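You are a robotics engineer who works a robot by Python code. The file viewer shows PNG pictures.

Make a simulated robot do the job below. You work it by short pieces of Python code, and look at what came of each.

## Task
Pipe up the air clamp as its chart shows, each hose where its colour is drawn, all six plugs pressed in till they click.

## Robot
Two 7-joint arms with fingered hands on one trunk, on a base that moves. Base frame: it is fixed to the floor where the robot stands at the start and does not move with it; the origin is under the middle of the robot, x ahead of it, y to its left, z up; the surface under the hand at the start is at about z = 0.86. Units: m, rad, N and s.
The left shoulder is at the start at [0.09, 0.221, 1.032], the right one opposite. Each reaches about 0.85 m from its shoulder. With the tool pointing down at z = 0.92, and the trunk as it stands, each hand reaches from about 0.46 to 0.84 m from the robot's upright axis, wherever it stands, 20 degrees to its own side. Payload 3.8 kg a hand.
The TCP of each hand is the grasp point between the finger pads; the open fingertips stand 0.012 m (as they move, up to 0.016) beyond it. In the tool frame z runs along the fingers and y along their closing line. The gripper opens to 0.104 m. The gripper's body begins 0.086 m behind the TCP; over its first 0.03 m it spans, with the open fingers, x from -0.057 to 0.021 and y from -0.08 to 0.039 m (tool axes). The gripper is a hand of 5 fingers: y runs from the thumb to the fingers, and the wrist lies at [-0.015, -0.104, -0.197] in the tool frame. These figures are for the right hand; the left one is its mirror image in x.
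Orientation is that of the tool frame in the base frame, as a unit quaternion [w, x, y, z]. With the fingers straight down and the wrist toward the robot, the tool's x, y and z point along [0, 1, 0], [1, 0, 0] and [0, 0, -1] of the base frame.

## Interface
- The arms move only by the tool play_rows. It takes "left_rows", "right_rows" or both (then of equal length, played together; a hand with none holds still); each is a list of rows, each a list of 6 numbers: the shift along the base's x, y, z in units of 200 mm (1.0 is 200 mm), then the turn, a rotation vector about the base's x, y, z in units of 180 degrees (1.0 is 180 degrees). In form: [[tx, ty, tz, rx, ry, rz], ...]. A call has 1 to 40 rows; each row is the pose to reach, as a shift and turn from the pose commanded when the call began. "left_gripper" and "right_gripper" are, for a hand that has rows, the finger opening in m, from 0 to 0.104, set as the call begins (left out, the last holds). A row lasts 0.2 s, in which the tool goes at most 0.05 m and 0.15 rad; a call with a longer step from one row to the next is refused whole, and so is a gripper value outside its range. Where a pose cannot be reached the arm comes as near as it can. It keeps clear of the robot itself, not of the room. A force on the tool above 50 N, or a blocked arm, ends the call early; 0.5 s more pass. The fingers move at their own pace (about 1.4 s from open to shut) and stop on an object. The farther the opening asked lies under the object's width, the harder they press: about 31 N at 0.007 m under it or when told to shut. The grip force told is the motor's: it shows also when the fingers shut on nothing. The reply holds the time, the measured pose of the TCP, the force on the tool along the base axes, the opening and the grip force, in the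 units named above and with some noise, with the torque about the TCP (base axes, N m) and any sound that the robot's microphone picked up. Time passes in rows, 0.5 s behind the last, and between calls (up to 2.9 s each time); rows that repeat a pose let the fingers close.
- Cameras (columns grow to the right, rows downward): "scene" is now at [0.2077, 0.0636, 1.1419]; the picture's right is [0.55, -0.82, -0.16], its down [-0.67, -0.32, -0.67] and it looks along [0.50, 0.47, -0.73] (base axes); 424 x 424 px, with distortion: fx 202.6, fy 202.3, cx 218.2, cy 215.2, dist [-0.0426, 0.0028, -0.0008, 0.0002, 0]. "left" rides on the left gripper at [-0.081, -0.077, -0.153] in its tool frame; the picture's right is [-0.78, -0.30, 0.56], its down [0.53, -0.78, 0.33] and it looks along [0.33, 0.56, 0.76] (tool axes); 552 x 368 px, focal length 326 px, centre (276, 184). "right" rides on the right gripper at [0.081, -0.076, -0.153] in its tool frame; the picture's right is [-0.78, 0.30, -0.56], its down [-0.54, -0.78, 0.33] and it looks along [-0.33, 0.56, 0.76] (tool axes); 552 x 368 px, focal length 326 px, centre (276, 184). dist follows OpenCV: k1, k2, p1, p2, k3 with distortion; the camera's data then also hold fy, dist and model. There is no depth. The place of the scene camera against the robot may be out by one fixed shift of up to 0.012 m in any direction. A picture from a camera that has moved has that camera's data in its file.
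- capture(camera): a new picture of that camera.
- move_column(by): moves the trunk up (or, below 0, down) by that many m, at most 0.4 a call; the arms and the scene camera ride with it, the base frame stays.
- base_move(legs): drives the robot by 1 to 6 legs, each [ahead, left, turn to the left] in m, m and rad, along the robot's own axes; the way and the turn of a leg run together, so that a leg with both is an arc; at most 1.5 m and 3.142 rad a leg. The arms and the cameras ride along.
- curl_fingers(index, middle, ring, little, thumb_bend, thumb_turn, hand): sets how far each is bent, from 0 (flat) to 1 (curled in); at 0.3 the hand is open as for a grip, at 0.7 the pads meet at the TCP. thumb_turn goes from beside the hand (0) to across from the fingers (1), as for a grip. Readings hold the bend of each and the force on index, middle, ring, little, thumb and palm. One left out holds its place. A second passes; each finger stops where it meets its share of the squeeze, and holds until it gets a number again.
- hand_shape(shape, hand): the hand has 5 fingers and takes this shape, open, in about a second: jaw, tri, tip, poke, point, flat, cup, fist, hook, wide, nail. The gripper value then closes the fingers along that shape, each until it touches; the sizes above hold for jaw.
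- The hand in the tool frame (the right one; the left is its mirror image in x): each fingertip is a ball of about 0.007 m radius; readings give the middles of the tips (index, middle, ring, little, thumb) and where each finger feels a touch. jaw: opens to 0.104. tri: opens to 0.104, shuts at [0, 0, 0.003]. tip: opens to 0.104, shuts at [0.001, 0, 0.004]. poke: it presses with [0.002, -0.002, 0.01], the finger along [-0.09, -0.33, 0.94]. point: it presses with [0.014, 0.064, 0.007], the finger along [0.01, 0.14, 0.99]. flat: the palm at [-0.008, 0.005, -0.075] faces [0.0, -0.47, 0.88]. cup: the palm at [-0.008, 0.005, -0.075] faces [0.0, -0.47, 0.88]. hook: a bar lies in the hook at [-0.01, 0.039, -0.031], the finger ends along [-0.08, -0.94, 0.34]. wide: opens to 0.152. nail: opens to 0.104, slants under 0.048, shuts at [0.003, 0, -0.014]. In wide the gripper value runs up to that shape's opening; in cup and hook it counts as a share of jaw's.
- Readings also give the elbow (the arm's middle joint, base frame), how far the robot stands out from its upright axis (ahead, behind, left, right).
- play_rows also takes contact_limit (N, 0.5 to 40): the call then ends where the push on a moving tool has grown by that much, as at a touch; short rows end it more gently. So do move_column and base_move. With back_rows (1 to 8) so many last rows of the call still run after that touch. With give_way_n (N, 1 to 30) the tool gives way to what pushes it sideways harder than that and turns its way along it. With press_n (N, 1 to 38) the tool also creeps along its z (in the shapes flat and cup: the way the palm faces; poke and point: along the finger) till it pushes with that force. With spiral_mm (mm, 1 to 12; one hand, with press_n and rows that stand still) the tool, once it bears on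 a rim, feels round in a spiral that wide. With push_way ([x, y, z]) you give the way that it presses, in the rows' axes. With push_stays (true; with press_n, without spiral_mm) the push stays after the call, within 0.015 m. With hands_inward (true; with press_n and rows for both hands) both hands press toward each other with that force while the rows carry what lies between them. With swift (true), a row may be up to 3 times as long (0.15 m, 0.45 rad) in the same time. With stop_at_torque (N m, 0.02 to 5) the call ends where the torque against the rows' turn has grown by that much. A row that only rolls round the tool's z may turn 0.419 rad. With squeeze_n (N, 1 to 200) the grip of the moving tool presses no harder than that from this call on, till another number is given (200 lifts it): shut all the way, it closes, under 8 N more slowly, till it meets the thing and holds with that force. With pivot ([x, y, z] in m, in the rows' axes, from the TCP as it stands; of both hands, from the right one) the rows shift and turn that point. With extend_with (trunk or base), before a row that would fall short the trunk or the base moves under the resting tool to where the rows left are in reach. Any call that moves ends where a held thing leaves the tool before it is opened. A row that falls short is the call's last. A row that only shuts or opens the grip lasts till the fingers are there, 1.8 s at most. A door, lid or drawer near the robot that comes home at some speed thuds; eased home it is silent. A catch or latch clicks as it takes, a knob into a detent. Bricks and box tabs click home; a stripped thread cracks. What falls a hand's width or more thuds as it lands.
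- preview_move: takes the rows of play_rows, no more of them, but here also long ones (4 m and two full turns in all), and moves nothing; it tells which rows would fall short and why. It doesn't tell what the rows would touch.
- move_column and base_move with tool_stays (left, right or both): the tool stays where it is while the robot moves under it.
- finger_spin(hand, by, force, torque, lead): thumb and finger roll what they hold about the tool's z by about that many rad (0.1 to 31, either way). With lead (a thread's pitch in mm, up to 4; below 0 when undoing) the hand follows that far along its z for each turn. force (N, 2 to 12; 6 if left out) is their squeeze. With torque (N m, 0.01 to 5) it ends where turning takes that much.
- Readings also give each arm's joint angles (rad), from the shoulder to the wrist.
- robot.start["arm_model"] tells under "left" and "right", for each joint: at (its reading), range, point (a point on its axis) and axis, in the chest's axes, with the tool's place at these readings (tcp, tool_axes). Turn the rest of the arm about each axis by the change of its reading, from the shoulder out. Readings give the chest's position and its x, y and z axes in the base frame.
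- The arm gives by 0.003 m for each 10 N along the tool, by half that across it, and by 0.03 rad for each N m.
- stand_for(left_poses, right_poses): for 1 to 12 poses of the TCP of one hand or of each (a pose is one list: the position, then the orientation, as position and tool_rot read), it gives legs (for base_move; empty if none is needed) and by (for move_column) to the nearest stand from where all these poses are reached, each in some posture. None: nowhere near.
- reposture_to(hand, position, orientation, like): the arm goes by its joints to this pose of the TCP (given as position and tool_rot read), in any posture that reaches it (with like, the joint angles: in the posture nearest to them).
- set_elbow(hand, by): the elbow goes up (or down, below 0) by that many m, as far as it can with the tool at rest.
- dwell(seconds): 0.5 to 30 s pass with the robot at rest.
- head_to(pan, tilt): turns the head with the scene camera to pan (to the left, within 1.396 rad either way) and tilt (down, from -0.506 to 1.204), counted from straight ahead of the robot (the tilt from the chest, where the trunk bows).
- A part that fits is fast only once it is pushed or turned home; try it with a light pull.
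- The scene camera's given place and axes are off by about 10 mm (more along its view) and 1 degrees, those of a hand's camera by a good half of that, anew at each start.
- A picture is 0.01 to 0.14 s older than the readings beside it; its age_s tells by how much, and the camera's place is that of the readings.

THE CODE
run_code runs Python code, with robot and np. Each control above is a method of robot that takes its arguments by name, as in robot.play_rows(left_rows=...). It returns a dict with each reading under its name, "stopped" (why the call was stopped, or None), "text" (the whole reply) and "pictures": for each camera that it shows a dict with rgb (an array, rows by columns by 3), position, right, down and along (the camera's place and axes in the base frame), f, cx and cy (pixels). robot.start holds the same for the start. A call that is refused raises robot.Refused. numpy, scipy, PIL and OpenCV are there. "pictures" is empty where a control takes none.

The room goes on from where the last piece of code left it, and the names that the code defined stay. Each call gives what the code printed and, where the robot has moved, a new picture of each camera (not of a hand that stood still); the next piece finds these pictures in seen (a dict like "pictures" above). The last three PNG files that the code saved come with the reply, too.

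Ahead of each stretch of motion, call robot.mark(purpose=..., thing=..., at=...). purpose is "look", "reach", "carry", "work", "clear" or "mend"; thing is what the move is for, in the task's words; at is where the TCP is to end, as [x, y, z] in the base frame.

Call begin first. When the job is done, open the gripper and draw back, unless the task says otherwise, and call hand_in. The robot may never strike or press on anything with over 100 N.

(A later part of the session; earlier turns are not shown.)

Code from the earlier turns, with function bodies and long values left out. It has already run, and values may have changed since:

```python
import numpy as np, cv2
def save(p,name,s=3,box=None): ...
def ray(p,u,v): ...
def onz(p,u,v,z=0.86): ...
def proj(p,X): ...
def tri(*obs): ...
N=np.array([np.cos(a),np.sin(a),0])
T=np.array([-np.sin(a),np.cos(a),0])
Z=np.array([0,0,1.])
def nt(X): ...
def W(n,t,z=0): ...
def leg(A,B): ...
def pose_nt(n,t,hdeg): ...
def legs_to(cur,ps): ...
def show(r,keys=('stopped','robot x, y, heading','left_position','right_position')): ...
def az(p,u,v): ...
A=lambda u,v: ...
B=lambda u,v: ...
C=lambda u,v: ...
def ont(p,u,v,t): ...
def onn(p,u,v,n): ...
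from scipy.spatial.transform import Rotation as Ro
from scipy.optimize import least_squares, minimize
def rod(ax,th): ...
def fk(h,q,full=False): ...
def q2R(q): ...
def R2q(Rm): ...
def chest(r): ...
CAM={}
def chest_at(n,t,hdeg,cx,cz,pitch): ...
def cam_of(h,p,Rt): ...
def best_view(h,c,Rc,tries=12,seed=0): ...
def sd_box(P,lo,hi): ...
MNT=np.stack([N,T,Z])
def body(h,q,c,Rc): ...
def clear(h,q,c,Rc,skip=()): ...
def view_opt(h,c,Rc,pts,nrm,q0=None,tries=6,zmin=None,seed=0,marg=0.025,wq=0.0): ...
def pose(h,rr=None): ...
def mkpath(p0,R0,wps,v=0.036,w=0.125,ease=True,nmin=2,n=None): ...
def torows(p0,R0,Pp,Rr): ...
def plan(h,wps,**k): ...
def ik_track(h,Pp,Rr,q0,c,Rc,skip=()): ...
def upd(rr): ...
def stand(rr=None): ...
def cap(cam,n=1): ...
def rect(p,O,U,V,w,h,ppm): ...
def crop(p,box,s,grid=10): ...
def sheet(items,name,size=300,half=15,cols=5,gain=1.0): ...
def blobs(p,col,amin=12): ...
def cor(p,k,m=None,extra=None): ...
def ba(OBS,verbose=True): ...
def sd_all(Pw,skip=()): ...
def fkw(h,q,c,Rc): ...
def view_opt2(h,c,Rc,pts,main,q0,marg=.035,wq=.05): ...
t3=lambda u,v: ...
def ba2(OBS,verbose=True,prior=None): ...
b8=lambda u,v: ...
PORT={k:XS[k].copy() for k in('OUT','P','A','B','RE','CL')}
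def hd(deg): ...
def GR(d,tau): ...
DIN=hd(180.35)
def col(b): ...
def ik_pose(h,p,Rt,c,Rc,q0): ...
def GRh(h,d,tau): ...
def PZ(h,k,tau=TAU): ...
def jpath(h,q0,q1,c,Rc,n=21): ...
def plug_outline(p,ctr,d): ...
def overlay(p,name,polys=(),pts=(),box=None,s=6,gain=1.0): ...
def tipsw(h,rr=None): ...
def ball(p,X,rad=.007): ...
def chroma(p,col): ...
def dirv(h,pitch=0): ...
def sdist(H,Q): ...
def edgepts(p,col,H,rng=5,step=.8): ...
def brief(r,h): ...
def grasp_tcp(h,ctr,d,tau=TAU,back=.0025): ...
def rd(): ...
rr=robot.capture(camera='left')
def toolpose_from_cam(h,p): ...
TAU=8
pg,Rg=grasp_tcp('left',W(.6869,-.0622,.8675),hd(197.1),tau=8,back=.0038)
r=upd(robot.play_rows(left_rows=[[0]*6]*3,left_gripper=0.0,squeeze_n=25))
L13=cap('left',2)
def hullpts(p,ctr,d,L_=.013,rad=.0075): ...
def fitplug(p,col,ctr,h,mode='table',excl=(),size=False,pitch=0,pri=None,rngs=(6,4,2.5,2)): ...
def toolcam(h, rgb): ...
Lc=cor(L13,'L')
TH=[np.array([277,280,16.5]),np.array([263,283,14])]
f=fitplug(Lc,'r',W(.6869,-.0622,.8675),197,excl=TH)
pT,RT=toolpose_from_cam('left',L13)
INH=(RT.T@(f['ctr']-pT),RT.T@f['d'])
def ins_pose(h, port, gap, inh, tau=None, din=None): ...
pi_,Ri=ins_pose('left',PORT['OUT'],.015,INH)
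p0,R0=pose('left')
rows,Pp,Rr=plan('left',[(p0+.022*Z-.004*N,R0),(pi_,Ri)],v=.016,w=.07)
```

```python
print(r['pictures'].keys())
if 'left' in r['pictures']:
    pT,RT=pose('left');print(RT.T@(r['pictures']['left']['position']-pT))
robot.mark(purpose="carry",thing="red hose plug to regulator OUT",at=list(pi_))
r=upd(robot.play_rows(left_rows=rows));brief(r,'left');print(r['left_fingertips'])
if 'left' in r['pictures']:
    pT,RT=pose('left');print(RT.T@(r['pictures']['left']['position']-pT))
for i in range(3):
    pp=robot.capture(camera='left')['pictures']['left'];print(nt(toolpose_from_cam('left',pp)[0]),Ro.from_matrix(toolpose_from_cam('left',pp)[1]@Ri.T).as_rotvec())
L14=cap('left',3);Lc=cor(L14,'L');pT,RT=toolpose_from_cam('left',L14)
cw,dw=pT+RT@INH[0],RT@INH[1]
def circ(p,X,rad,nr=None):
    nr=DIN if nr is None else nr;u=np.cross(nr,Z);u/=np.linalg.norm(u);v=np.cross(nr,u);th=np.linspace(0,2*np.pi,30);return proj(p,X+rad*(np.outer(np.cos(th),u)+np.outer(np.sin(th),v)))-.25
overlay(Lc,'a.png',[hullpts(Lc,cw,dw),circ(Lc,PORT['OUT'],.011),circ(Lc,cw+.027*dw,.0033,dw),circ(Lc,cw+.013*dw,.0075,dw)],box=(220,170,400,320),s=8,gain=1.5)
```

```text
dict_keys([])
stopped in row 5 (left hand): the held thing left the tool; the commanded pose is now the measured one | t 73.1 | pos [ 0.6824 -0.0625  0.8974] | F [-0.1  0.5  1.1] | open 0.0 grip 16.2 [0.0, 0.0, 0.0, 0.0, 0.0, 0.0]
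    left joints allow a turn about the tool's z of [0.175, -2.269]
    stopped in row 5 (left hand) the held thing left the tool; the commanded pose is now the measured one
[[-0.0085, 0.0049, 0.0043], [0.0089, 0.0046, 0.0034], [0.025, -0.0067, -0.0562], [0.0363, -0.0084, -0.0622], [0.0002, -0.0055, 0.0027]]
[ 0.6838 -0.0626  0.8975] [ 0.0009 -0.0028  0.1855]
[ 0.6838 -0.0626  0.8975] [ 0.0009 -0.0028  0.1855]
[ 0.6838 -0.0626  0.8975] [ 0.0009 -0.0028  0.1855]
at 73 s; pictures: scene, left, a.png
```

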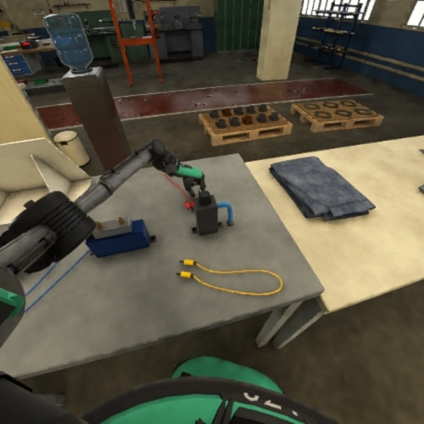

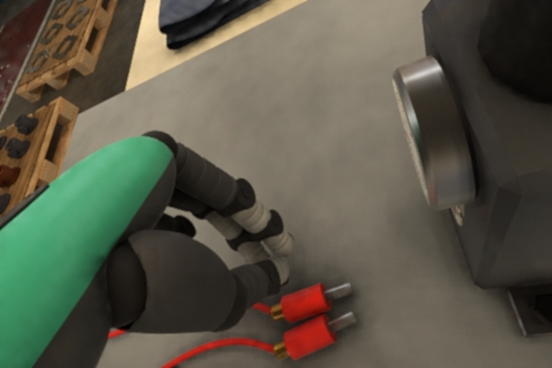

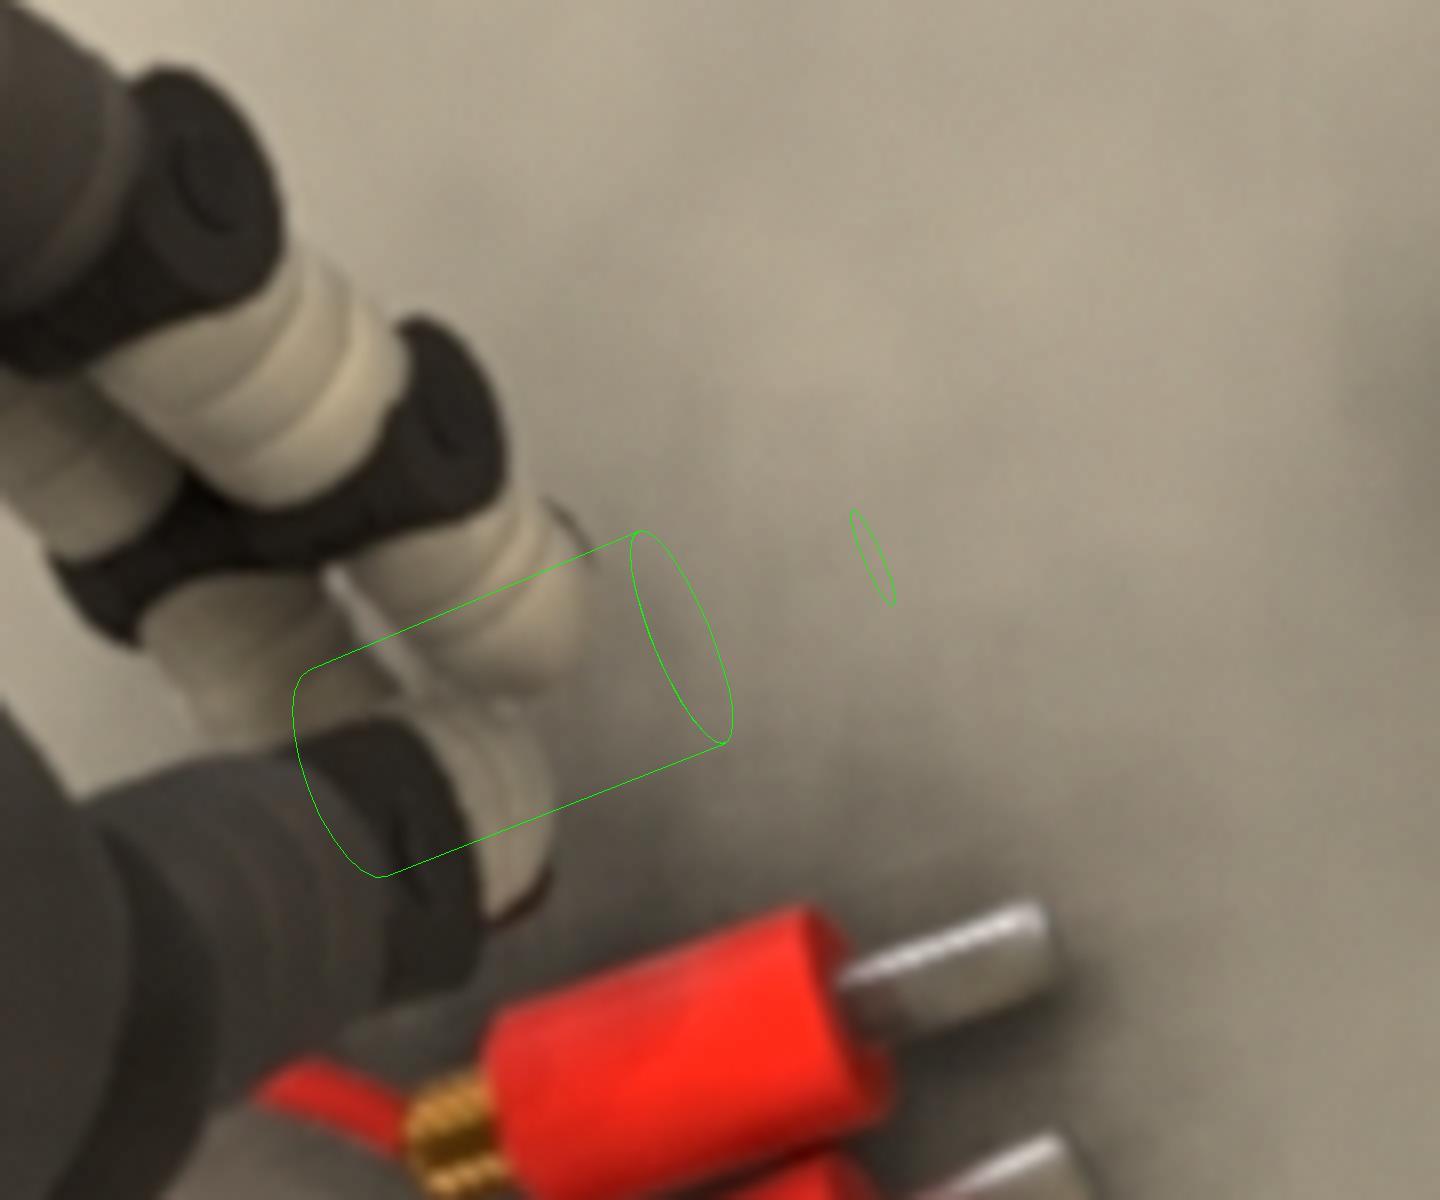

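```python
Lc=cor(L14,'L')
fa=fitplug(Lc,'r',onz(Lc,305,303,.8675),195);fb=fitplug(Lc,'r',onz(Lc,309,337,.8675),197)
for f in(fa,fb):print(nt(f['ctr']),f['h'],f['rms'])
print(np.linalg.norm(fa['ctr']-fb['ctr']))
overlay(Lc,'a.png',[hullpts(Lc,f['ctr'],f['d']) for f in(fa,fb)],box=(150,250,380,368),s=6,gain=1.3)
robot.mark(purpose="mend",thing="red hose plug that slipped",at=list(fa['ctr']))
r=upd(robot.hand_shape(shape='nail',hand='left'));brief(r,'left');print(r['left_fingertips'],r['left_bend'])
```

```text
[ 0.6759 -0.0422  0.8675] 190.24681358615342 0.13207688852939714
[ 0.6753 -0.0244  0.8675] 196.56300849939794 0.19168301388756576
0.017821686638837157
None | t 74.0 | pos [ 0.6825 -0.0632  0.8979] | F [-0.2 -0.4 -0.7] | open 0.0952 grip 0.1 [0.0, 0.1, 0.0, 0.0, 0.0, 0.1]
[[-0.0015, 0.0572, 0.0034], [0.0093, -0.0058, -0.0434], [0.025, -0.0067, -0.0562], [0.0363, -0.0084, -0.0622], [-0.0003, -0.0537, 0.0027]] [0.32, 0.91, 0.95, 0.96, 0.32, 0.98]
at 74 s; pictures: scene, left, a.png
```

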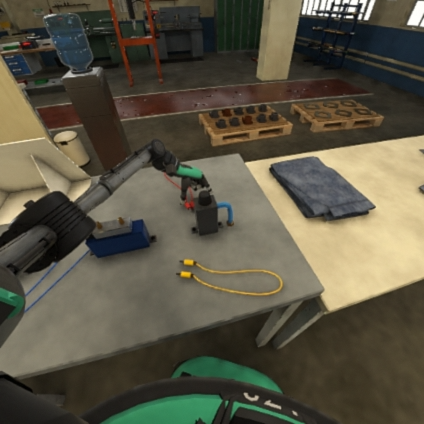

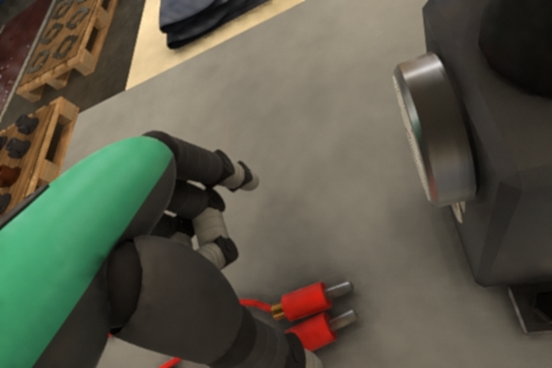

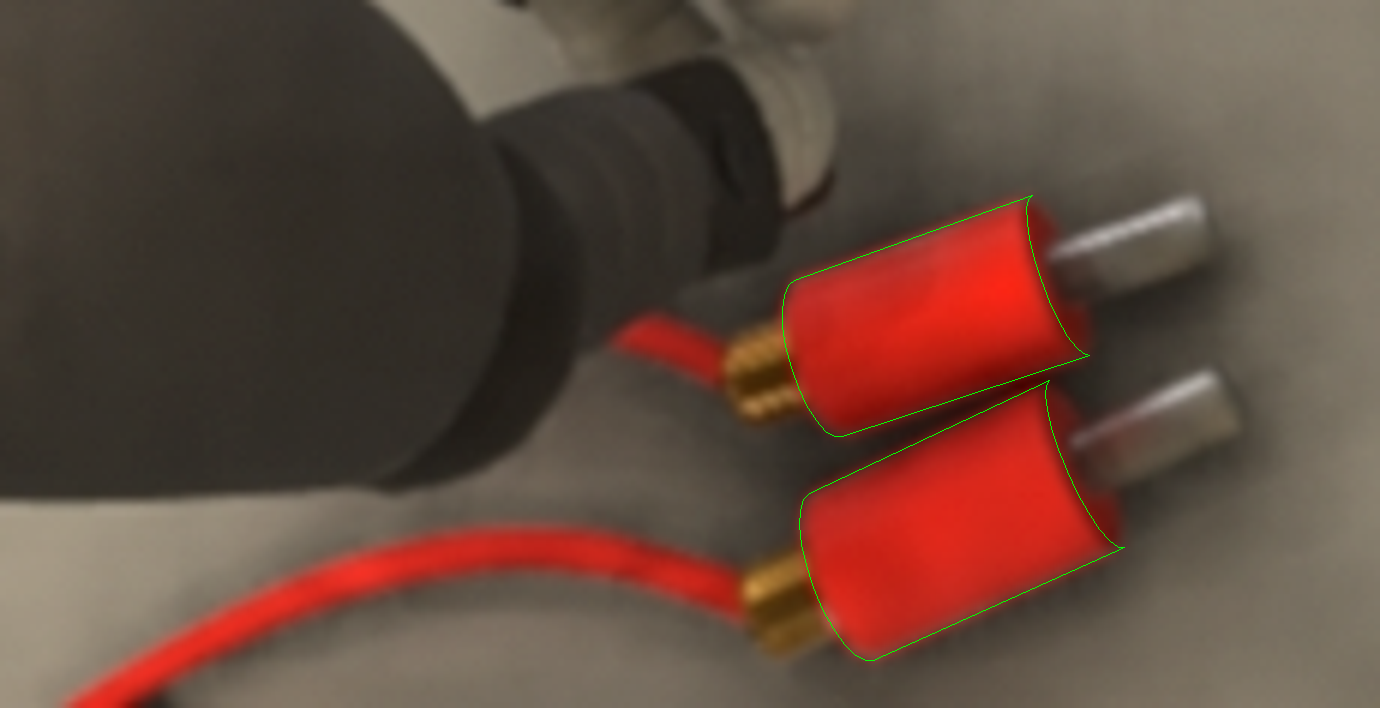

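```python
gm=(fa['ctr']+fb['ctr'])/2;dg=hd(192);Rg=GRh('left',dg,8)
p0,R0=pose('left')
pg=gm+.030*Z-Rg@np.array([.001,-.022,-.003])
Pp,Rr=mkpath(p0,R0,[(pg,Rg)],v=.01,n=4)
r=upd(robot.play_rows(left_rows=torows(p0,R0,Pp,Rr),left_gripper=.03));brief(r,'left');print(r['left_fingertips'],r['left_bend']);print(tipsw('left')@MNT.T,nt(gm))
L15=cap('left',3);Lc=cor(L15,'L');print(nt(toolpose_from_cam('left',L15)[0]))
overlay(Lc,'a.png',[ball(Lc,x) for x in tipsw('left')[[0,4]]],box=(170,150,380,368),s=6,gain=1.4)
save(seen['scene'],'b.png',8,box=(140,130,250,240))
```

```text
None | t 75.4 | pos [ 0.6786 -0.0526  0.8938] | F [0.2 0.  0. ] | open 0.0387 grip 0.1 [0.0, 0.1, 0.0, 0.1, 0.1, 0.0]
    left joints allow a turn about the tool's z of [0.175, -2.443]
[[-0.0025, 0.0249, -0.0144], [0.0087, -0.0042, -0.0479], [0.025, -0.0067, -0.0562], [0.0363, -0.0084, -0.0622], [-0.001, -0.0246, -0.0154]] [0.68, 0.94, 0.96, 0.97, 0.44, 1.0]
[[ 0.6834 -0.0771  0.9084]
 [ 0.6928 -0.0453  0.94  ]
 [ 0.7092 -0.0392  0.9459]
 [ 0.7206 -0.035   0.9502]
 [ 0.6746 -0.0283  0.9092]] [ 0.6756 -0.0333  0.8675]
[ 0.6805 -0.0539  0.8938]
at 76 s; pictures: scene, left, a.png, b.png
```

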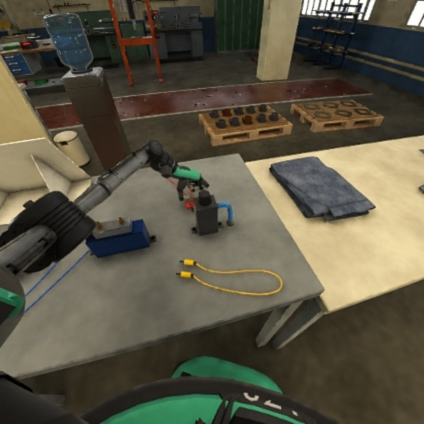

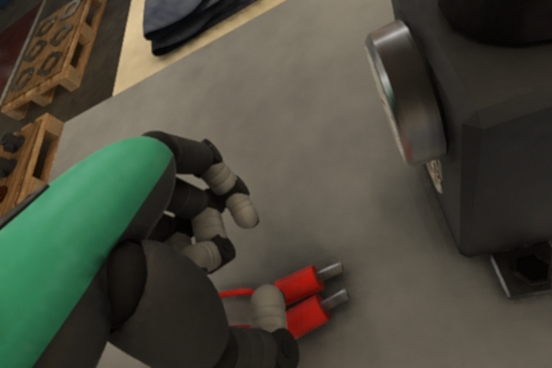

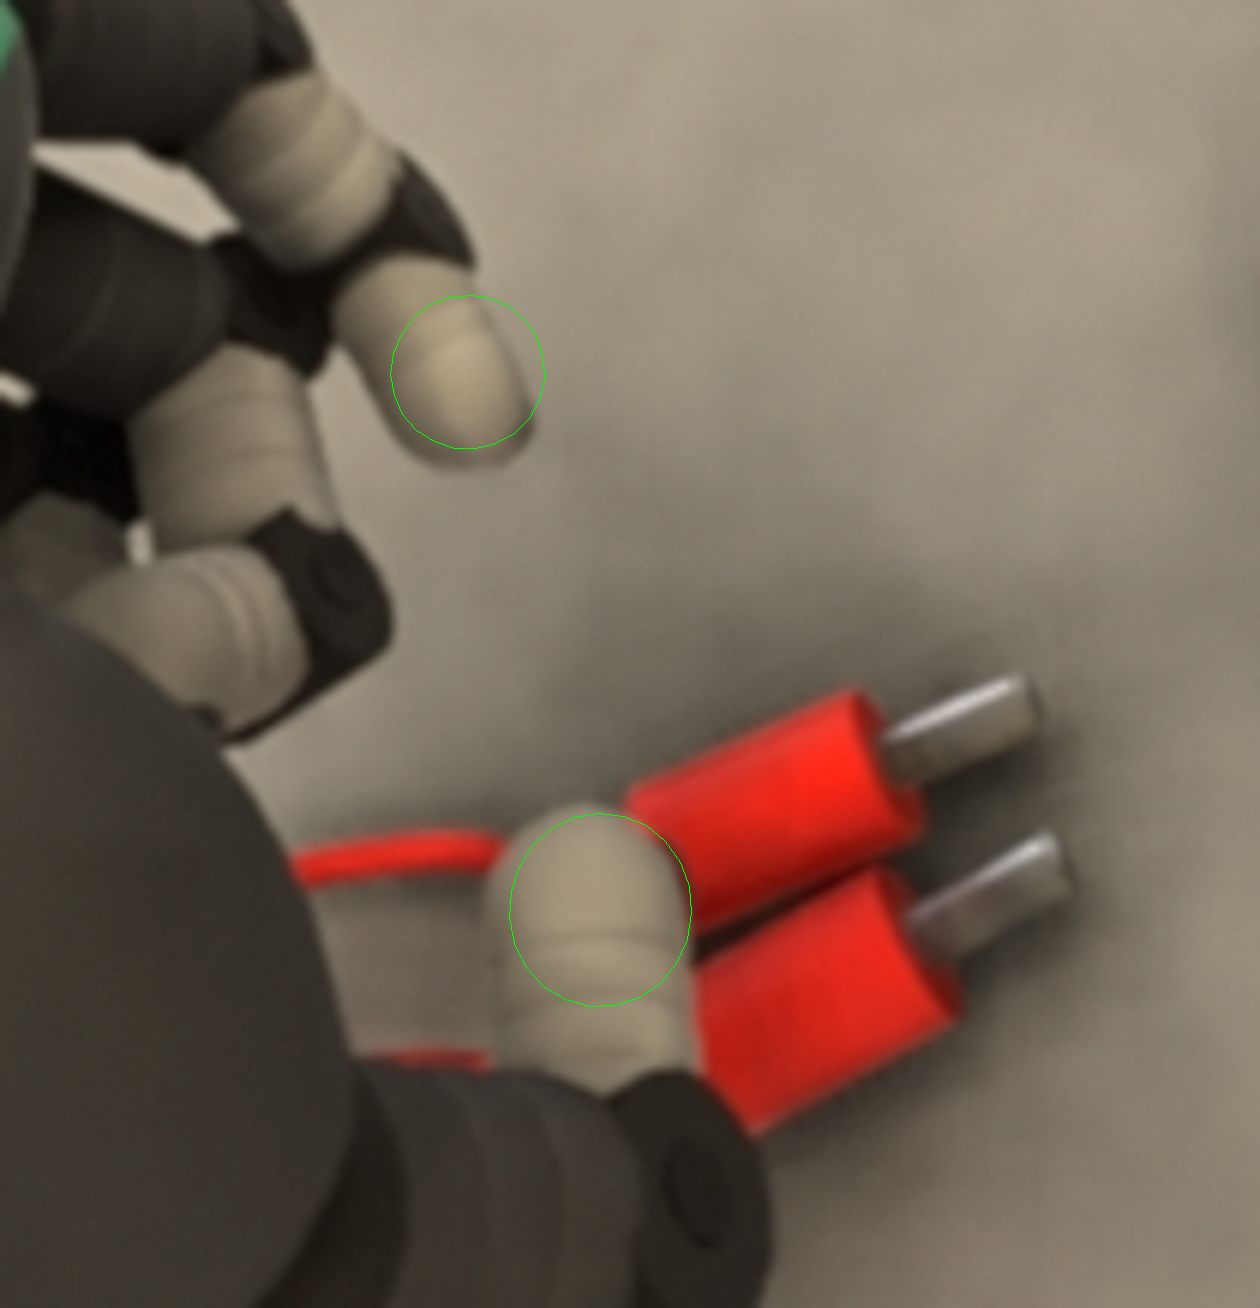

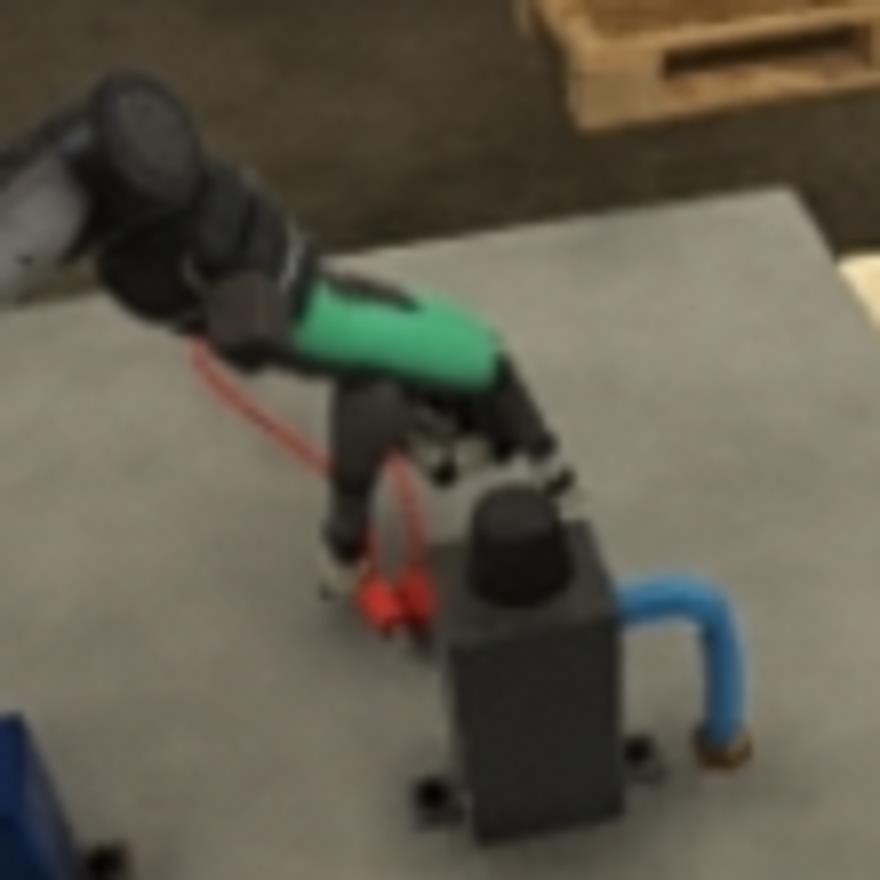

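```python
p0,R0=pose('left')
pg=gm+.026*Z-Rg@np.array([0,-.040,.003])-.001*T
Pp,Rr=mkpath(p0,R0,[(pg,Rg)],v=.01,n=4)
r=upd(robot.play_rows(left_rows=torows(p0,R0,Pp,Rr),left_gripper=.07));brief(r,'left');print(r['left_fingertips'],r['left_bend']);print(tipsw('left')@MNT.T,nt(gm))
L16=cap('left',3);Lc=cor(L16,'L');print(nt(toolpose_from_cam('left',L16)[0]))
overlay(Lc,'a.png',[ball(Lc,x) for x in tipsw('left')[[0,4]]],box=(170,150,400,368),s=5,gain=1.4)
```

```text
None | t 76.8 | pos [ 0.6845 -0.0745  0.899 ] | F [ 0.6  0.1 -0.4] | open 0.0701 grip 0.1 [0.0, 0.0, 0.0, 0.0, 0.0, 0.0]
    left joints allow a turn about the tool's z of [0.175, -2.269]
[[-0.0006, 0.042, 0.0017], [0.0091, -0.0041, -0.0471], [0.0252, -0.007, -0.0542], [0.0361, -0.0083, -0.0609], [-0.0001, -0.0432, 0.0013]] [0.44, 0.93, 0.95, 0.96, 0.43, 1.0]
[[ 0.6923 -0.1157  0.8972]
 [ 0.6986 -0.0675  0.9445]
 [ 0.7146 -0.0612  0.9494]
 [ 0.7258 -0.0576  0.9546]
 [ 0.6754 -0.0323  0.8979]] [ 0.6756 -0.0333  0.8675]
[ 0.6857 -0.0753  0.8968]
at 77 s; pictures: scene, left, a.png
```

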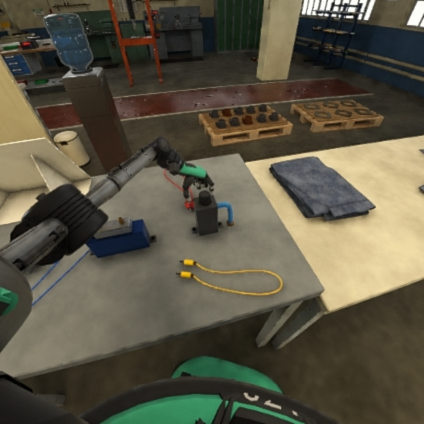

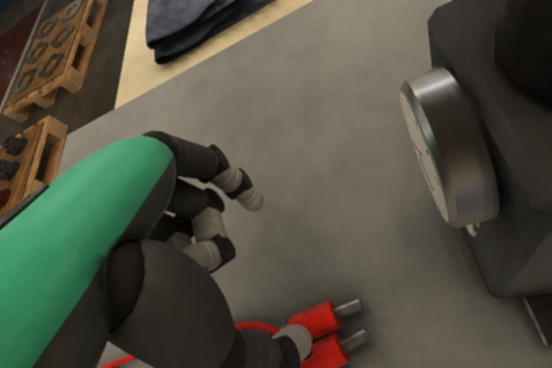

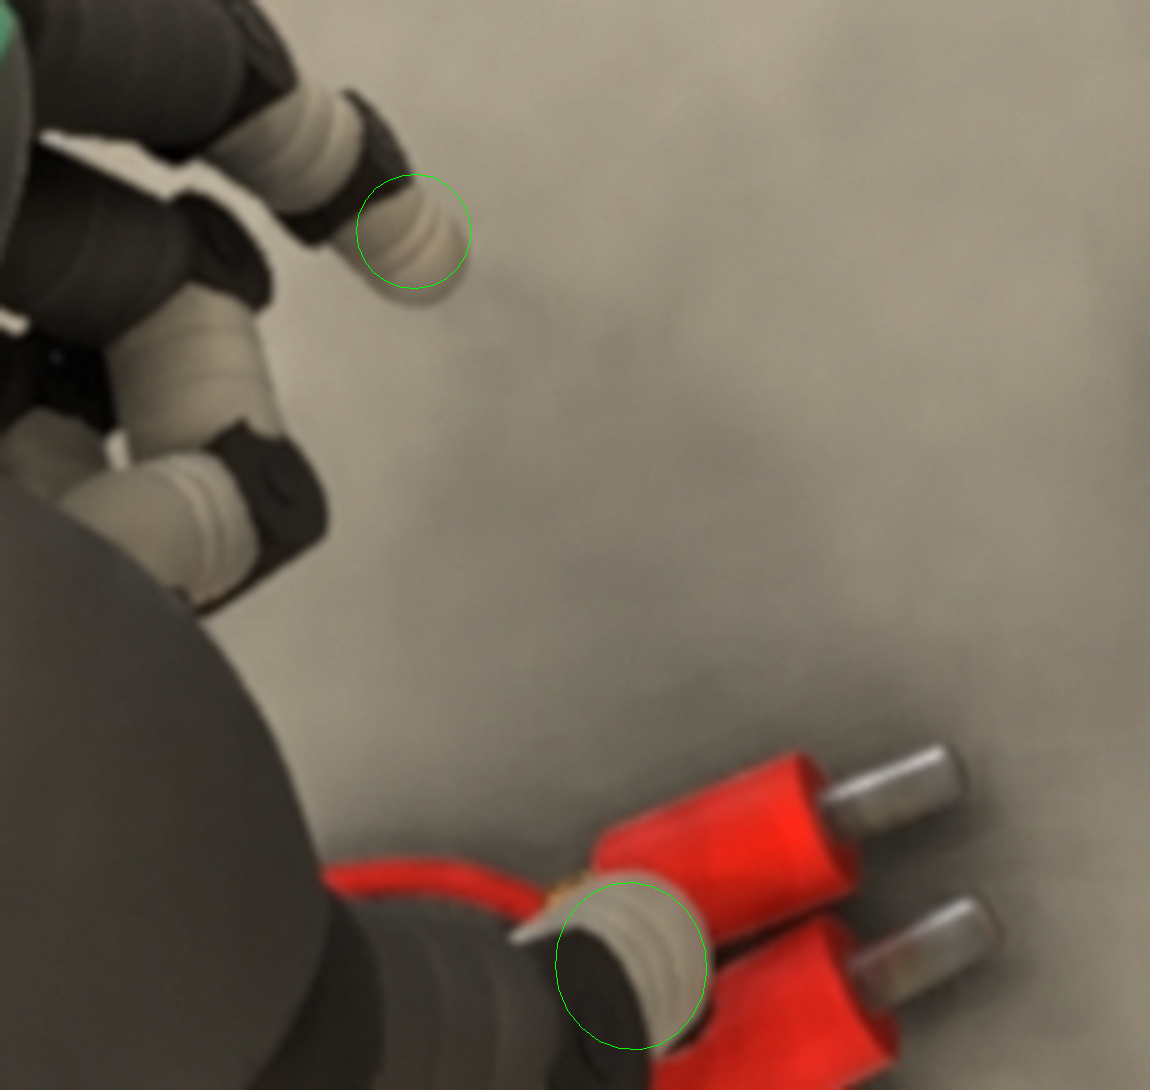

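```python
dxy=-.002*T+.001*N
zs=[.005,.010,.013]+[.013+.001*i for i in range(1,10)]
rows=[[*((dxy-Z*z)/.2),0,0,0] for z in zs]
r=upd(robot.play_rows(left_rows=rows,contact_limit=1.5));brief(r,'left');print(tipsw('left')[4]@MNT.T)
sd_=-np.cross(Z,-dg)
print(nt(sd_))
rows=[[*((sd_*.004*i)/.2),0,0,0] for i in range(1,5)]
r=upd(robot.play_rows(left_rows=rows));brief(r,'left');print(tipsw('left')[4]@MNT.T)
L17=cap('left',2);save(L17,'a.png',6,box=(190,220,400,368))
```

```text
stopped in row 9 (left hand): the force on the tool changed by as much as was asked; the commanded pose now lies on the row's line, as far along as the tool got | t 79.2 | pos [ 0.685  -0.0777  0.8819] | F [-0.4 -0.1  0.2] | open 0.0701 grip 0.1 [0.0, 0.1, 0.1, 0.0, 0.5, 0.0]
    left_touch [None, None, None, None, [0.0013, -0.0402, 0.0079]]
    left joints allow a turn about the tool's z of [0.0, -2.269]
    stopped in row 9 (left hand) the force on the tool changed by as much as was asked; the commanded pose now lies on the row's line, as far along as the tool got
[ 0.676  -0.0357  0.8807]
[ 0.2079 -0.9781 -0.    ]
None | t 80.4 | pos [ 0.689  -0.0928  0.8835] | F [-0.3 -0.3  0. ] | open 0.0701 grip 0.1 [0.1, 0.0, 0.0, 0.0, 0.2, 0.0]
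    left joints allow a turn about the tool's z of [0.0, -2.094]
[ 0.6821 -0.0514  0.883 ]
at 81 s; pictures: scene, left, a.png
```

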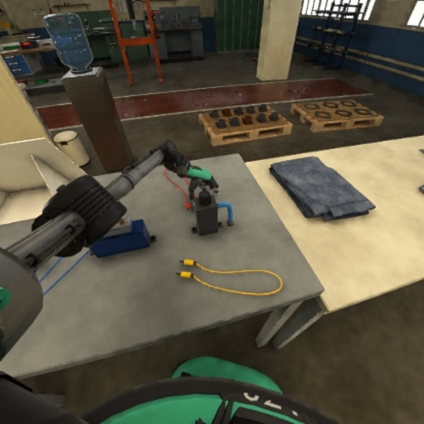

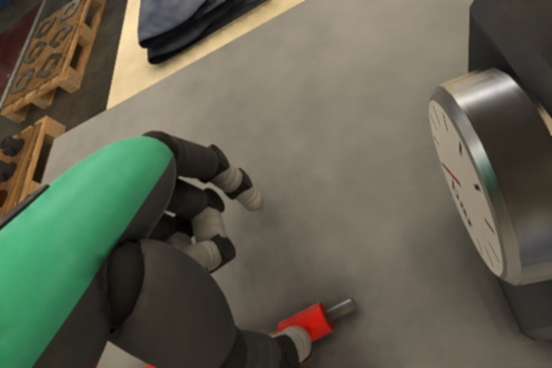

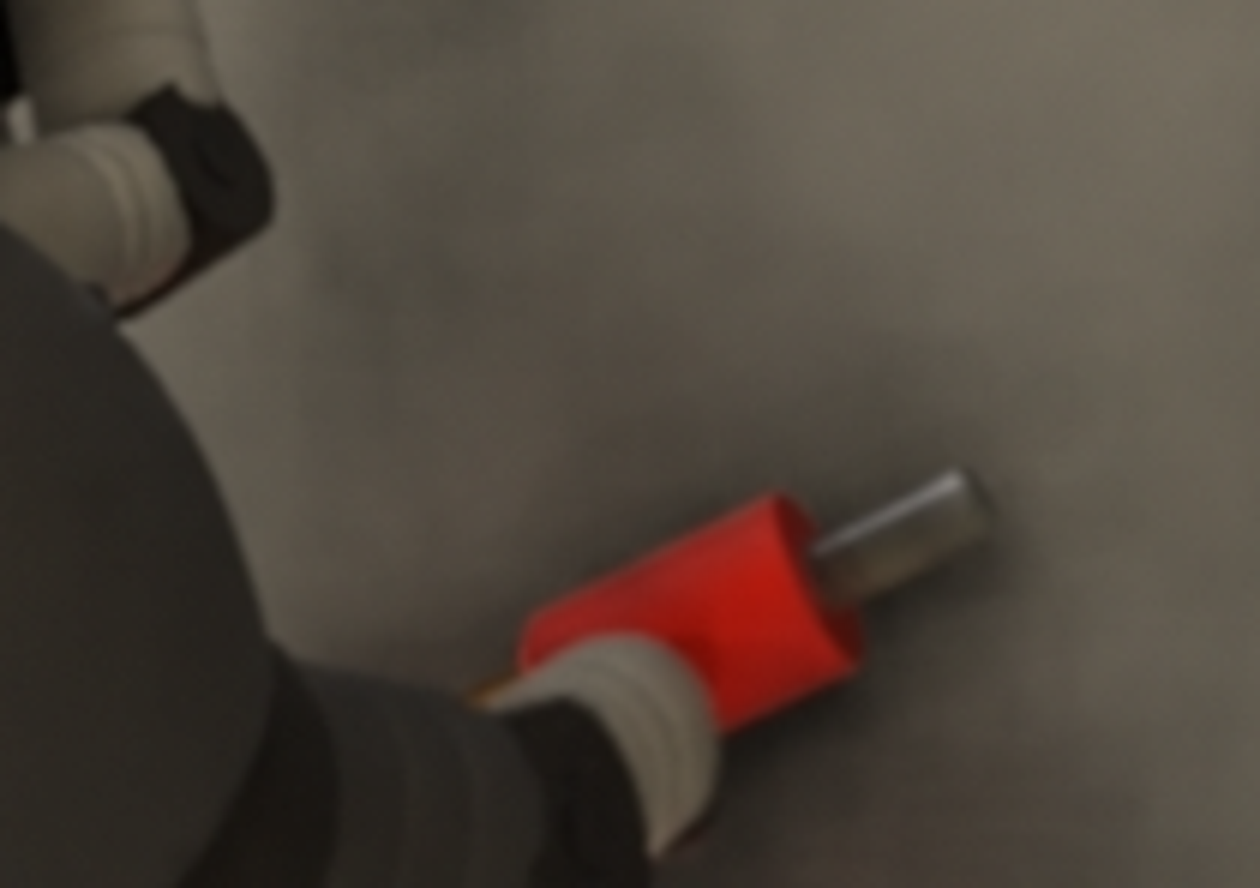

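```python
Lc=cor(L17,'L');TH=[np.array([291,344,21])]
f=fitplug(Lc,'r',onz(Lc,308,327,.8675),200,excl=TH);print(nt(f['ctr']),f['h'],f['rms'])
Rr_=cap('right',2);save(Rr_,'a.png',6,box=(0,60,160,260));print(r['left_joint angles'],nt(r['left_elbow']))
save(seen['scene'],'b.png',8,box=(140,130,250,240))
```

```text
[ 0.6786 -0.0579  0.8675] 194.1460742382487 0.06509010611056626
[1.082, 0.372, -0.752, 0.494, 1.45, -1.115, -1.019] [0.4137 0.1533 1.1513]
at 81 s; pictures: a.png, b.png
```

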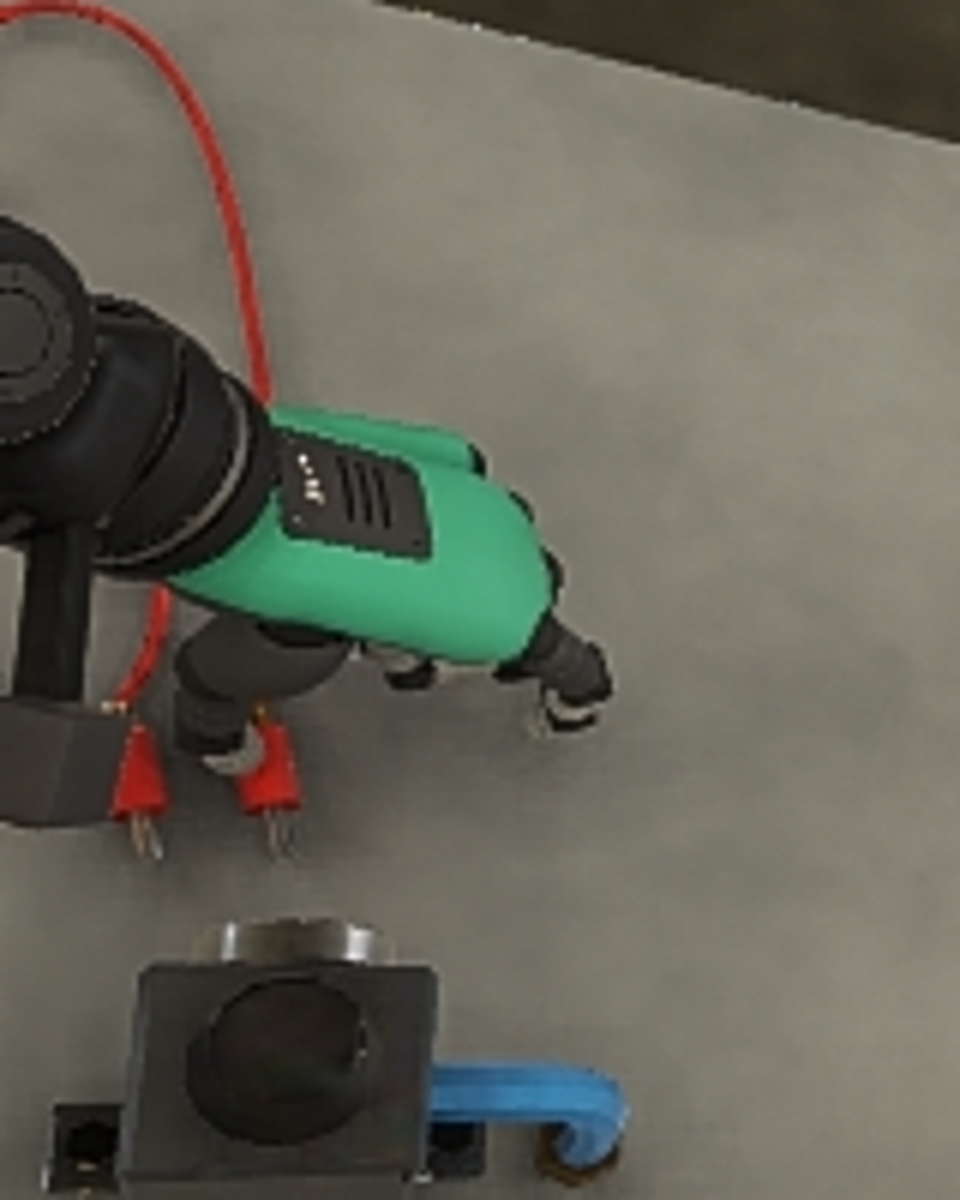

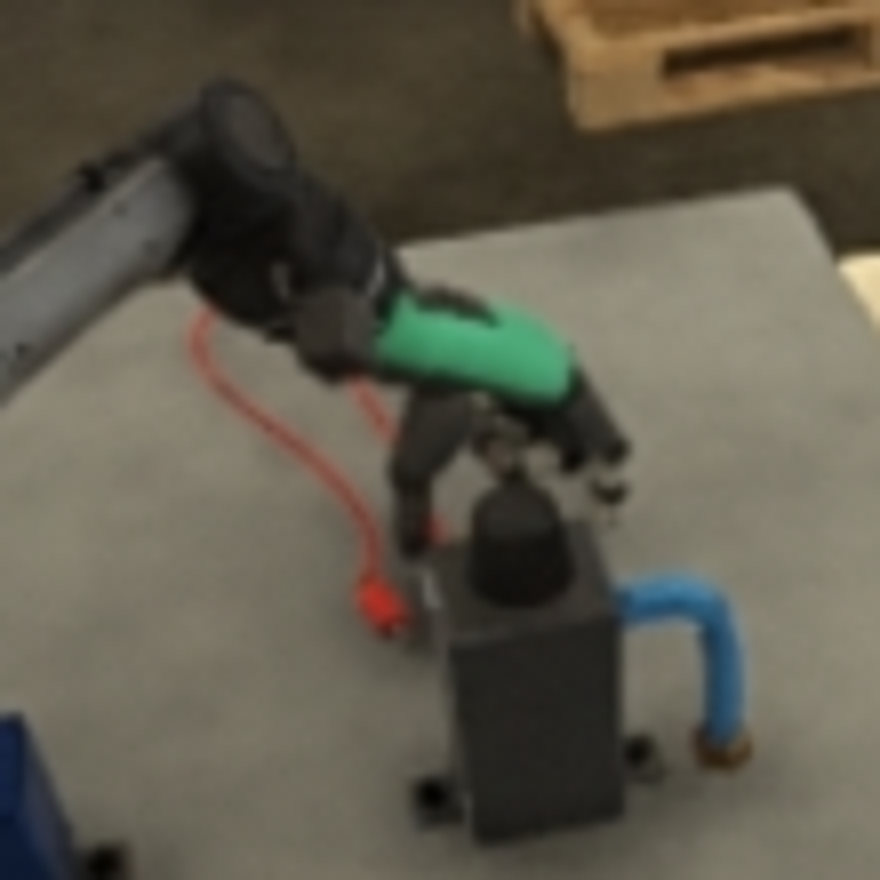

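```python
p0,R0=pose('left');c2=f['ctr'];d2=f['d'];sv=np.cross(d2,Z);sv*=np.sign(sv@T)
off=(c2-p0)@sv;print(off)
way=[(.005,0),(.009,-.003),(.012,-.007),(.018,-.008),(.025,-.008),(.031,-.008),(off,-.008)]
rows=[[*((sv*s+Z*z)/.2),0,0,0] for s,z in way]
r=upd(robot.play_rows(left_rows=rows));brief(r,'left');print(tipsw('left')[4]@MNT.T)
p0,R0=pose('left')
r=upd(robot.play_rows(left_rows=[[0,0,.003/.2,0,0,0]]*3,left_gripper=.022));brief(r,'left');print(r['left_fingertips'],tipsw('left')[[0,4]]@MNT.T)
L18=cap('left',3);Lc=cor(L18,'L');save(L18,'a.png',6,box=(190,170,400,368))
Rr_=cap('right',2);save(Rr_,'b.png',7,box=(0,110,130,240))
```

```text
0.03639868186748359
None | t 82.4 | pos [ 0.6792 -0.0566  0.8735] | F [ 1.7 -0.4 -0.2] | open 0.0703 grip 0.0 [0.1, 0.0, 0.0, 0.1, 0.1, 0.0]
    left joints allow a turn about the tool's z of [0.175, -2.269]
[ 0.6691 -0.0154  0.8716]
None | t 83.7 | pos [ 0.6777 -0.0565  0.8759] | F [0.  0.3 0.6] | open 0.0301 grip 0.1 [0.0, 0.1, 0.0, 0.0, 0.1, 0.0]
    left_mean force [-0.11, -0.13, 0.09]
    right_mean force [-0.15, 0.11, 0.25]
    left joints allow a turn about the tool's z of [0.175, -2.269]
[[-0.0026, 0.0204, -0.0143], [0.0091, -0.0041, -0.0471], [0.0252, -0.007, -0.0542], [0.0361, -0.0083, -0.0609], [-0.0008, -0.021, -0.0148]] [[ 0.6813 -0.0766  0.8904]
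 [ 0.6745 -0.0357  0.8907]]
at 84 s; pictures: scene, left, a.png, b.png
```

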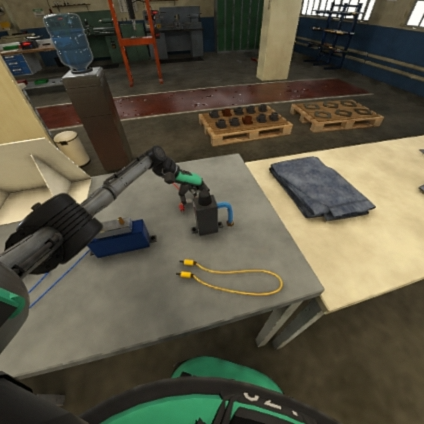

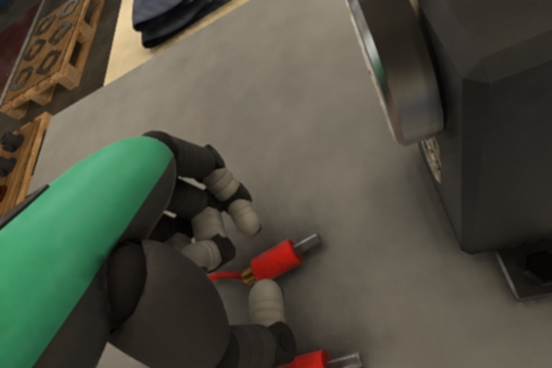

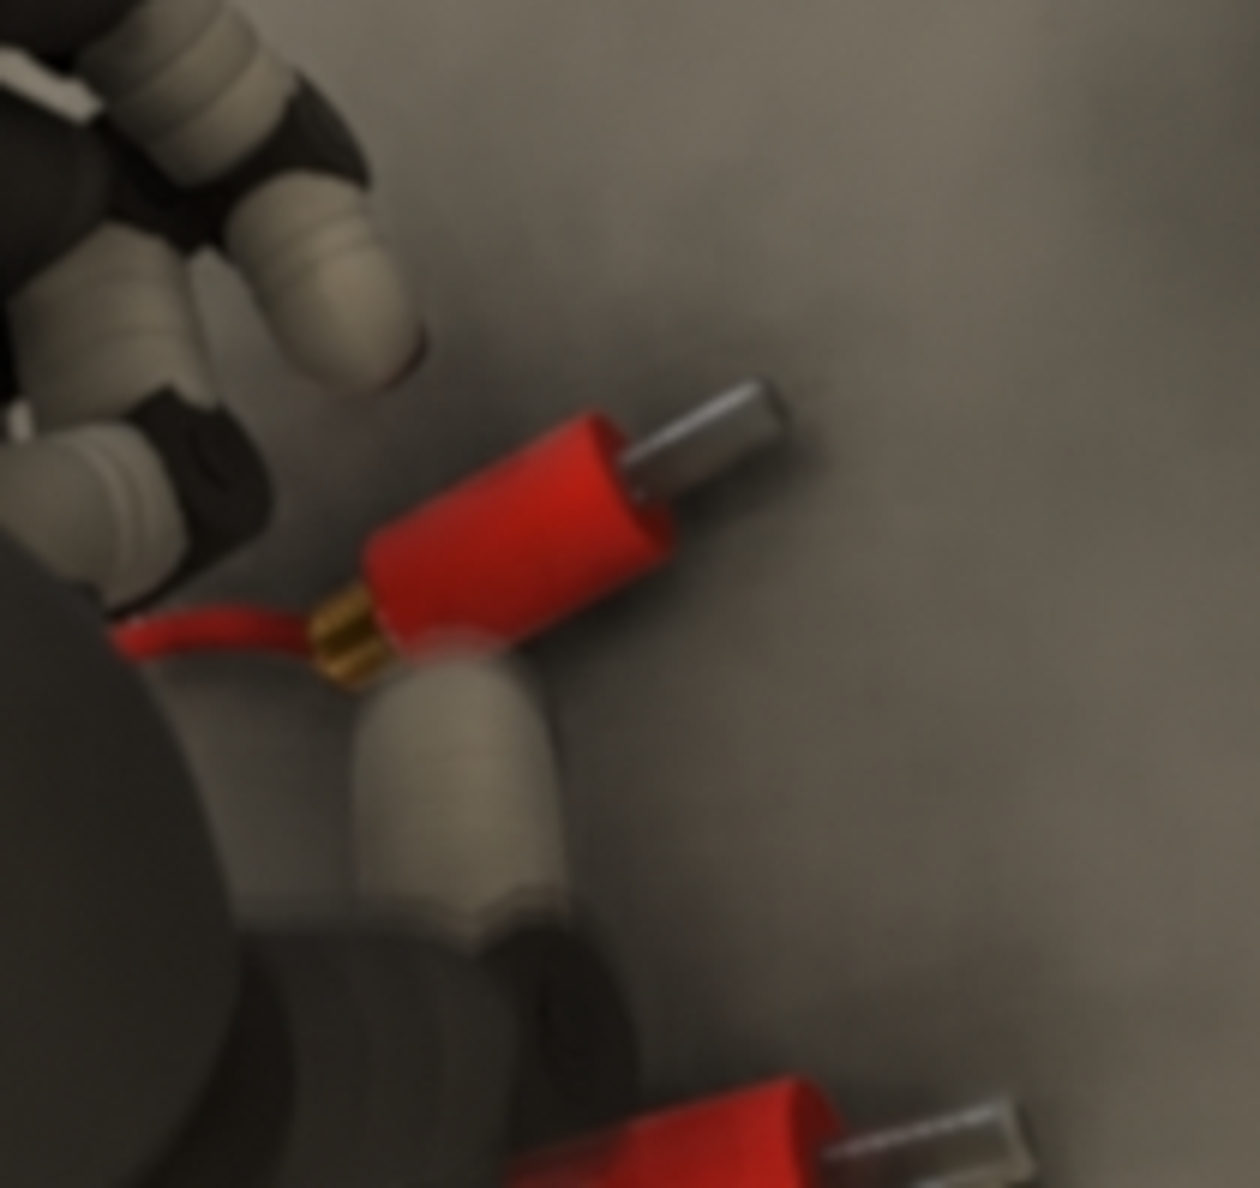

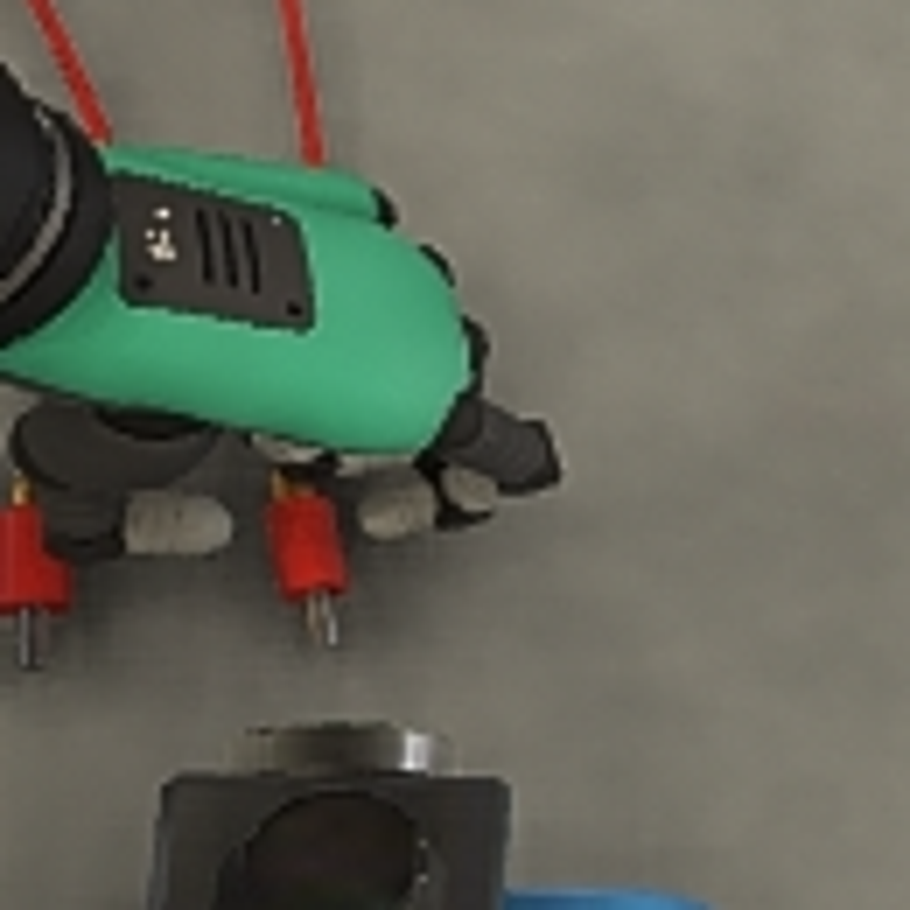

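```python
def cap(cam,n=2):
    robot.capture(camera=cam)
    ps=[robot.capture(camera=cam)['pictures'][cam] for i in range(n)]
    p=dict(ps[-1]);p['rgb']=np.mean([x['rgb'].astype(float) for x in ps],0).round().astype(np.uint8)
    for k in('position','right','down','along'):p[k]=np.mean([x[k] for x in ps],0)
    return p
L18=cap('left',3);Lc=cor(L18,'L')
f=fitplug(Lc,'r',c2,194,excl=[np.array([266,290,15])]);print(nt(f['ctr']),f['h'],f['rms'],nt(toolpose_from_cam('left',L18)[0]),nt(r['left_position']))
TAU=13
NAILPT=np.array([.0018,0,-.0145])
def nail_tcp(h,ctr,d,back=.004,tau=None):
    Rt=GRh(h,d,TAU if tau is None else tau);q=NAILPT*[-1 if h=='left' else 1,1,1];return ctr-back*d-Rt@q,Rt
pg,Rg=nail_tcp('left',f['ctr'],f['d']);print(nt(pg))
p0,R0=pose('left')
Pp,Rr=mkpath(p0,R0,[(pg+.008*Z,Rg)],v=.01,w=.05,n=4)
r=upd(robot.play_rows(left_rows=torows(p0,R0,Pp,Rr)));brief(r,'left')
r=upd(robot.play_rows(left_rows=[[0]*6]*5,press_n=3,push_way=[0,0,-1]));brief(r,'left');print(r['left_fingertips'],tipsw('left')[[0,4]]@MNT.T)
L19=cap('left',2);save(L19,'a.png',6,box=(190,170,400,368))
```

```text
[ 0.6785 -0.0574  0.8675] 194.18267508015987 0.09574489609241299 [ 0.6795 -0.0573  0.8752] [ 0.6777 -0.0565  0.8759]
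[ 0.6809 -0.0568  0.853 ]
None | t 85.3 | pos [ 0.683  -0.0575  0.8608] | F [ 0.3 -0.4 -0.1] | open 0.0218 grip 0.1 [0.1, 0.0, 0.0, 0.0, 0.0, 0.0]
    left joints allow a turn about the tool's z of [0.0, -2.094]
None | t 86.8 | pos [ 0.6817 -0.0561  0.8558] | F [-0.5  0.4 -0.9] | open 0.0218 grip 0.1 [0.0, 0.0, 0.0, 0.0, 0.0, 0.0]
    left_mean force [0.04, 0.2, -0.11]
    right_mean force [-0.14, 0.08, 0.13]
    left joints allow a turn about the tool's z of [0.0, 0.0]
[[-0.0032, 0.0185, -0.0128], [0.0091, -0.0041, -0.0471], [0.0252, -0.007, -0.0542], [0.0364, -0.0087, -0.0628], [-0.0017, -0.019, -0.0147]] [[ 0.6859 -0.0742  0.8689]
 [ 0.6788 -0.0373  0.8706]]
at 87 s; pictures: scene, left, a.png
```

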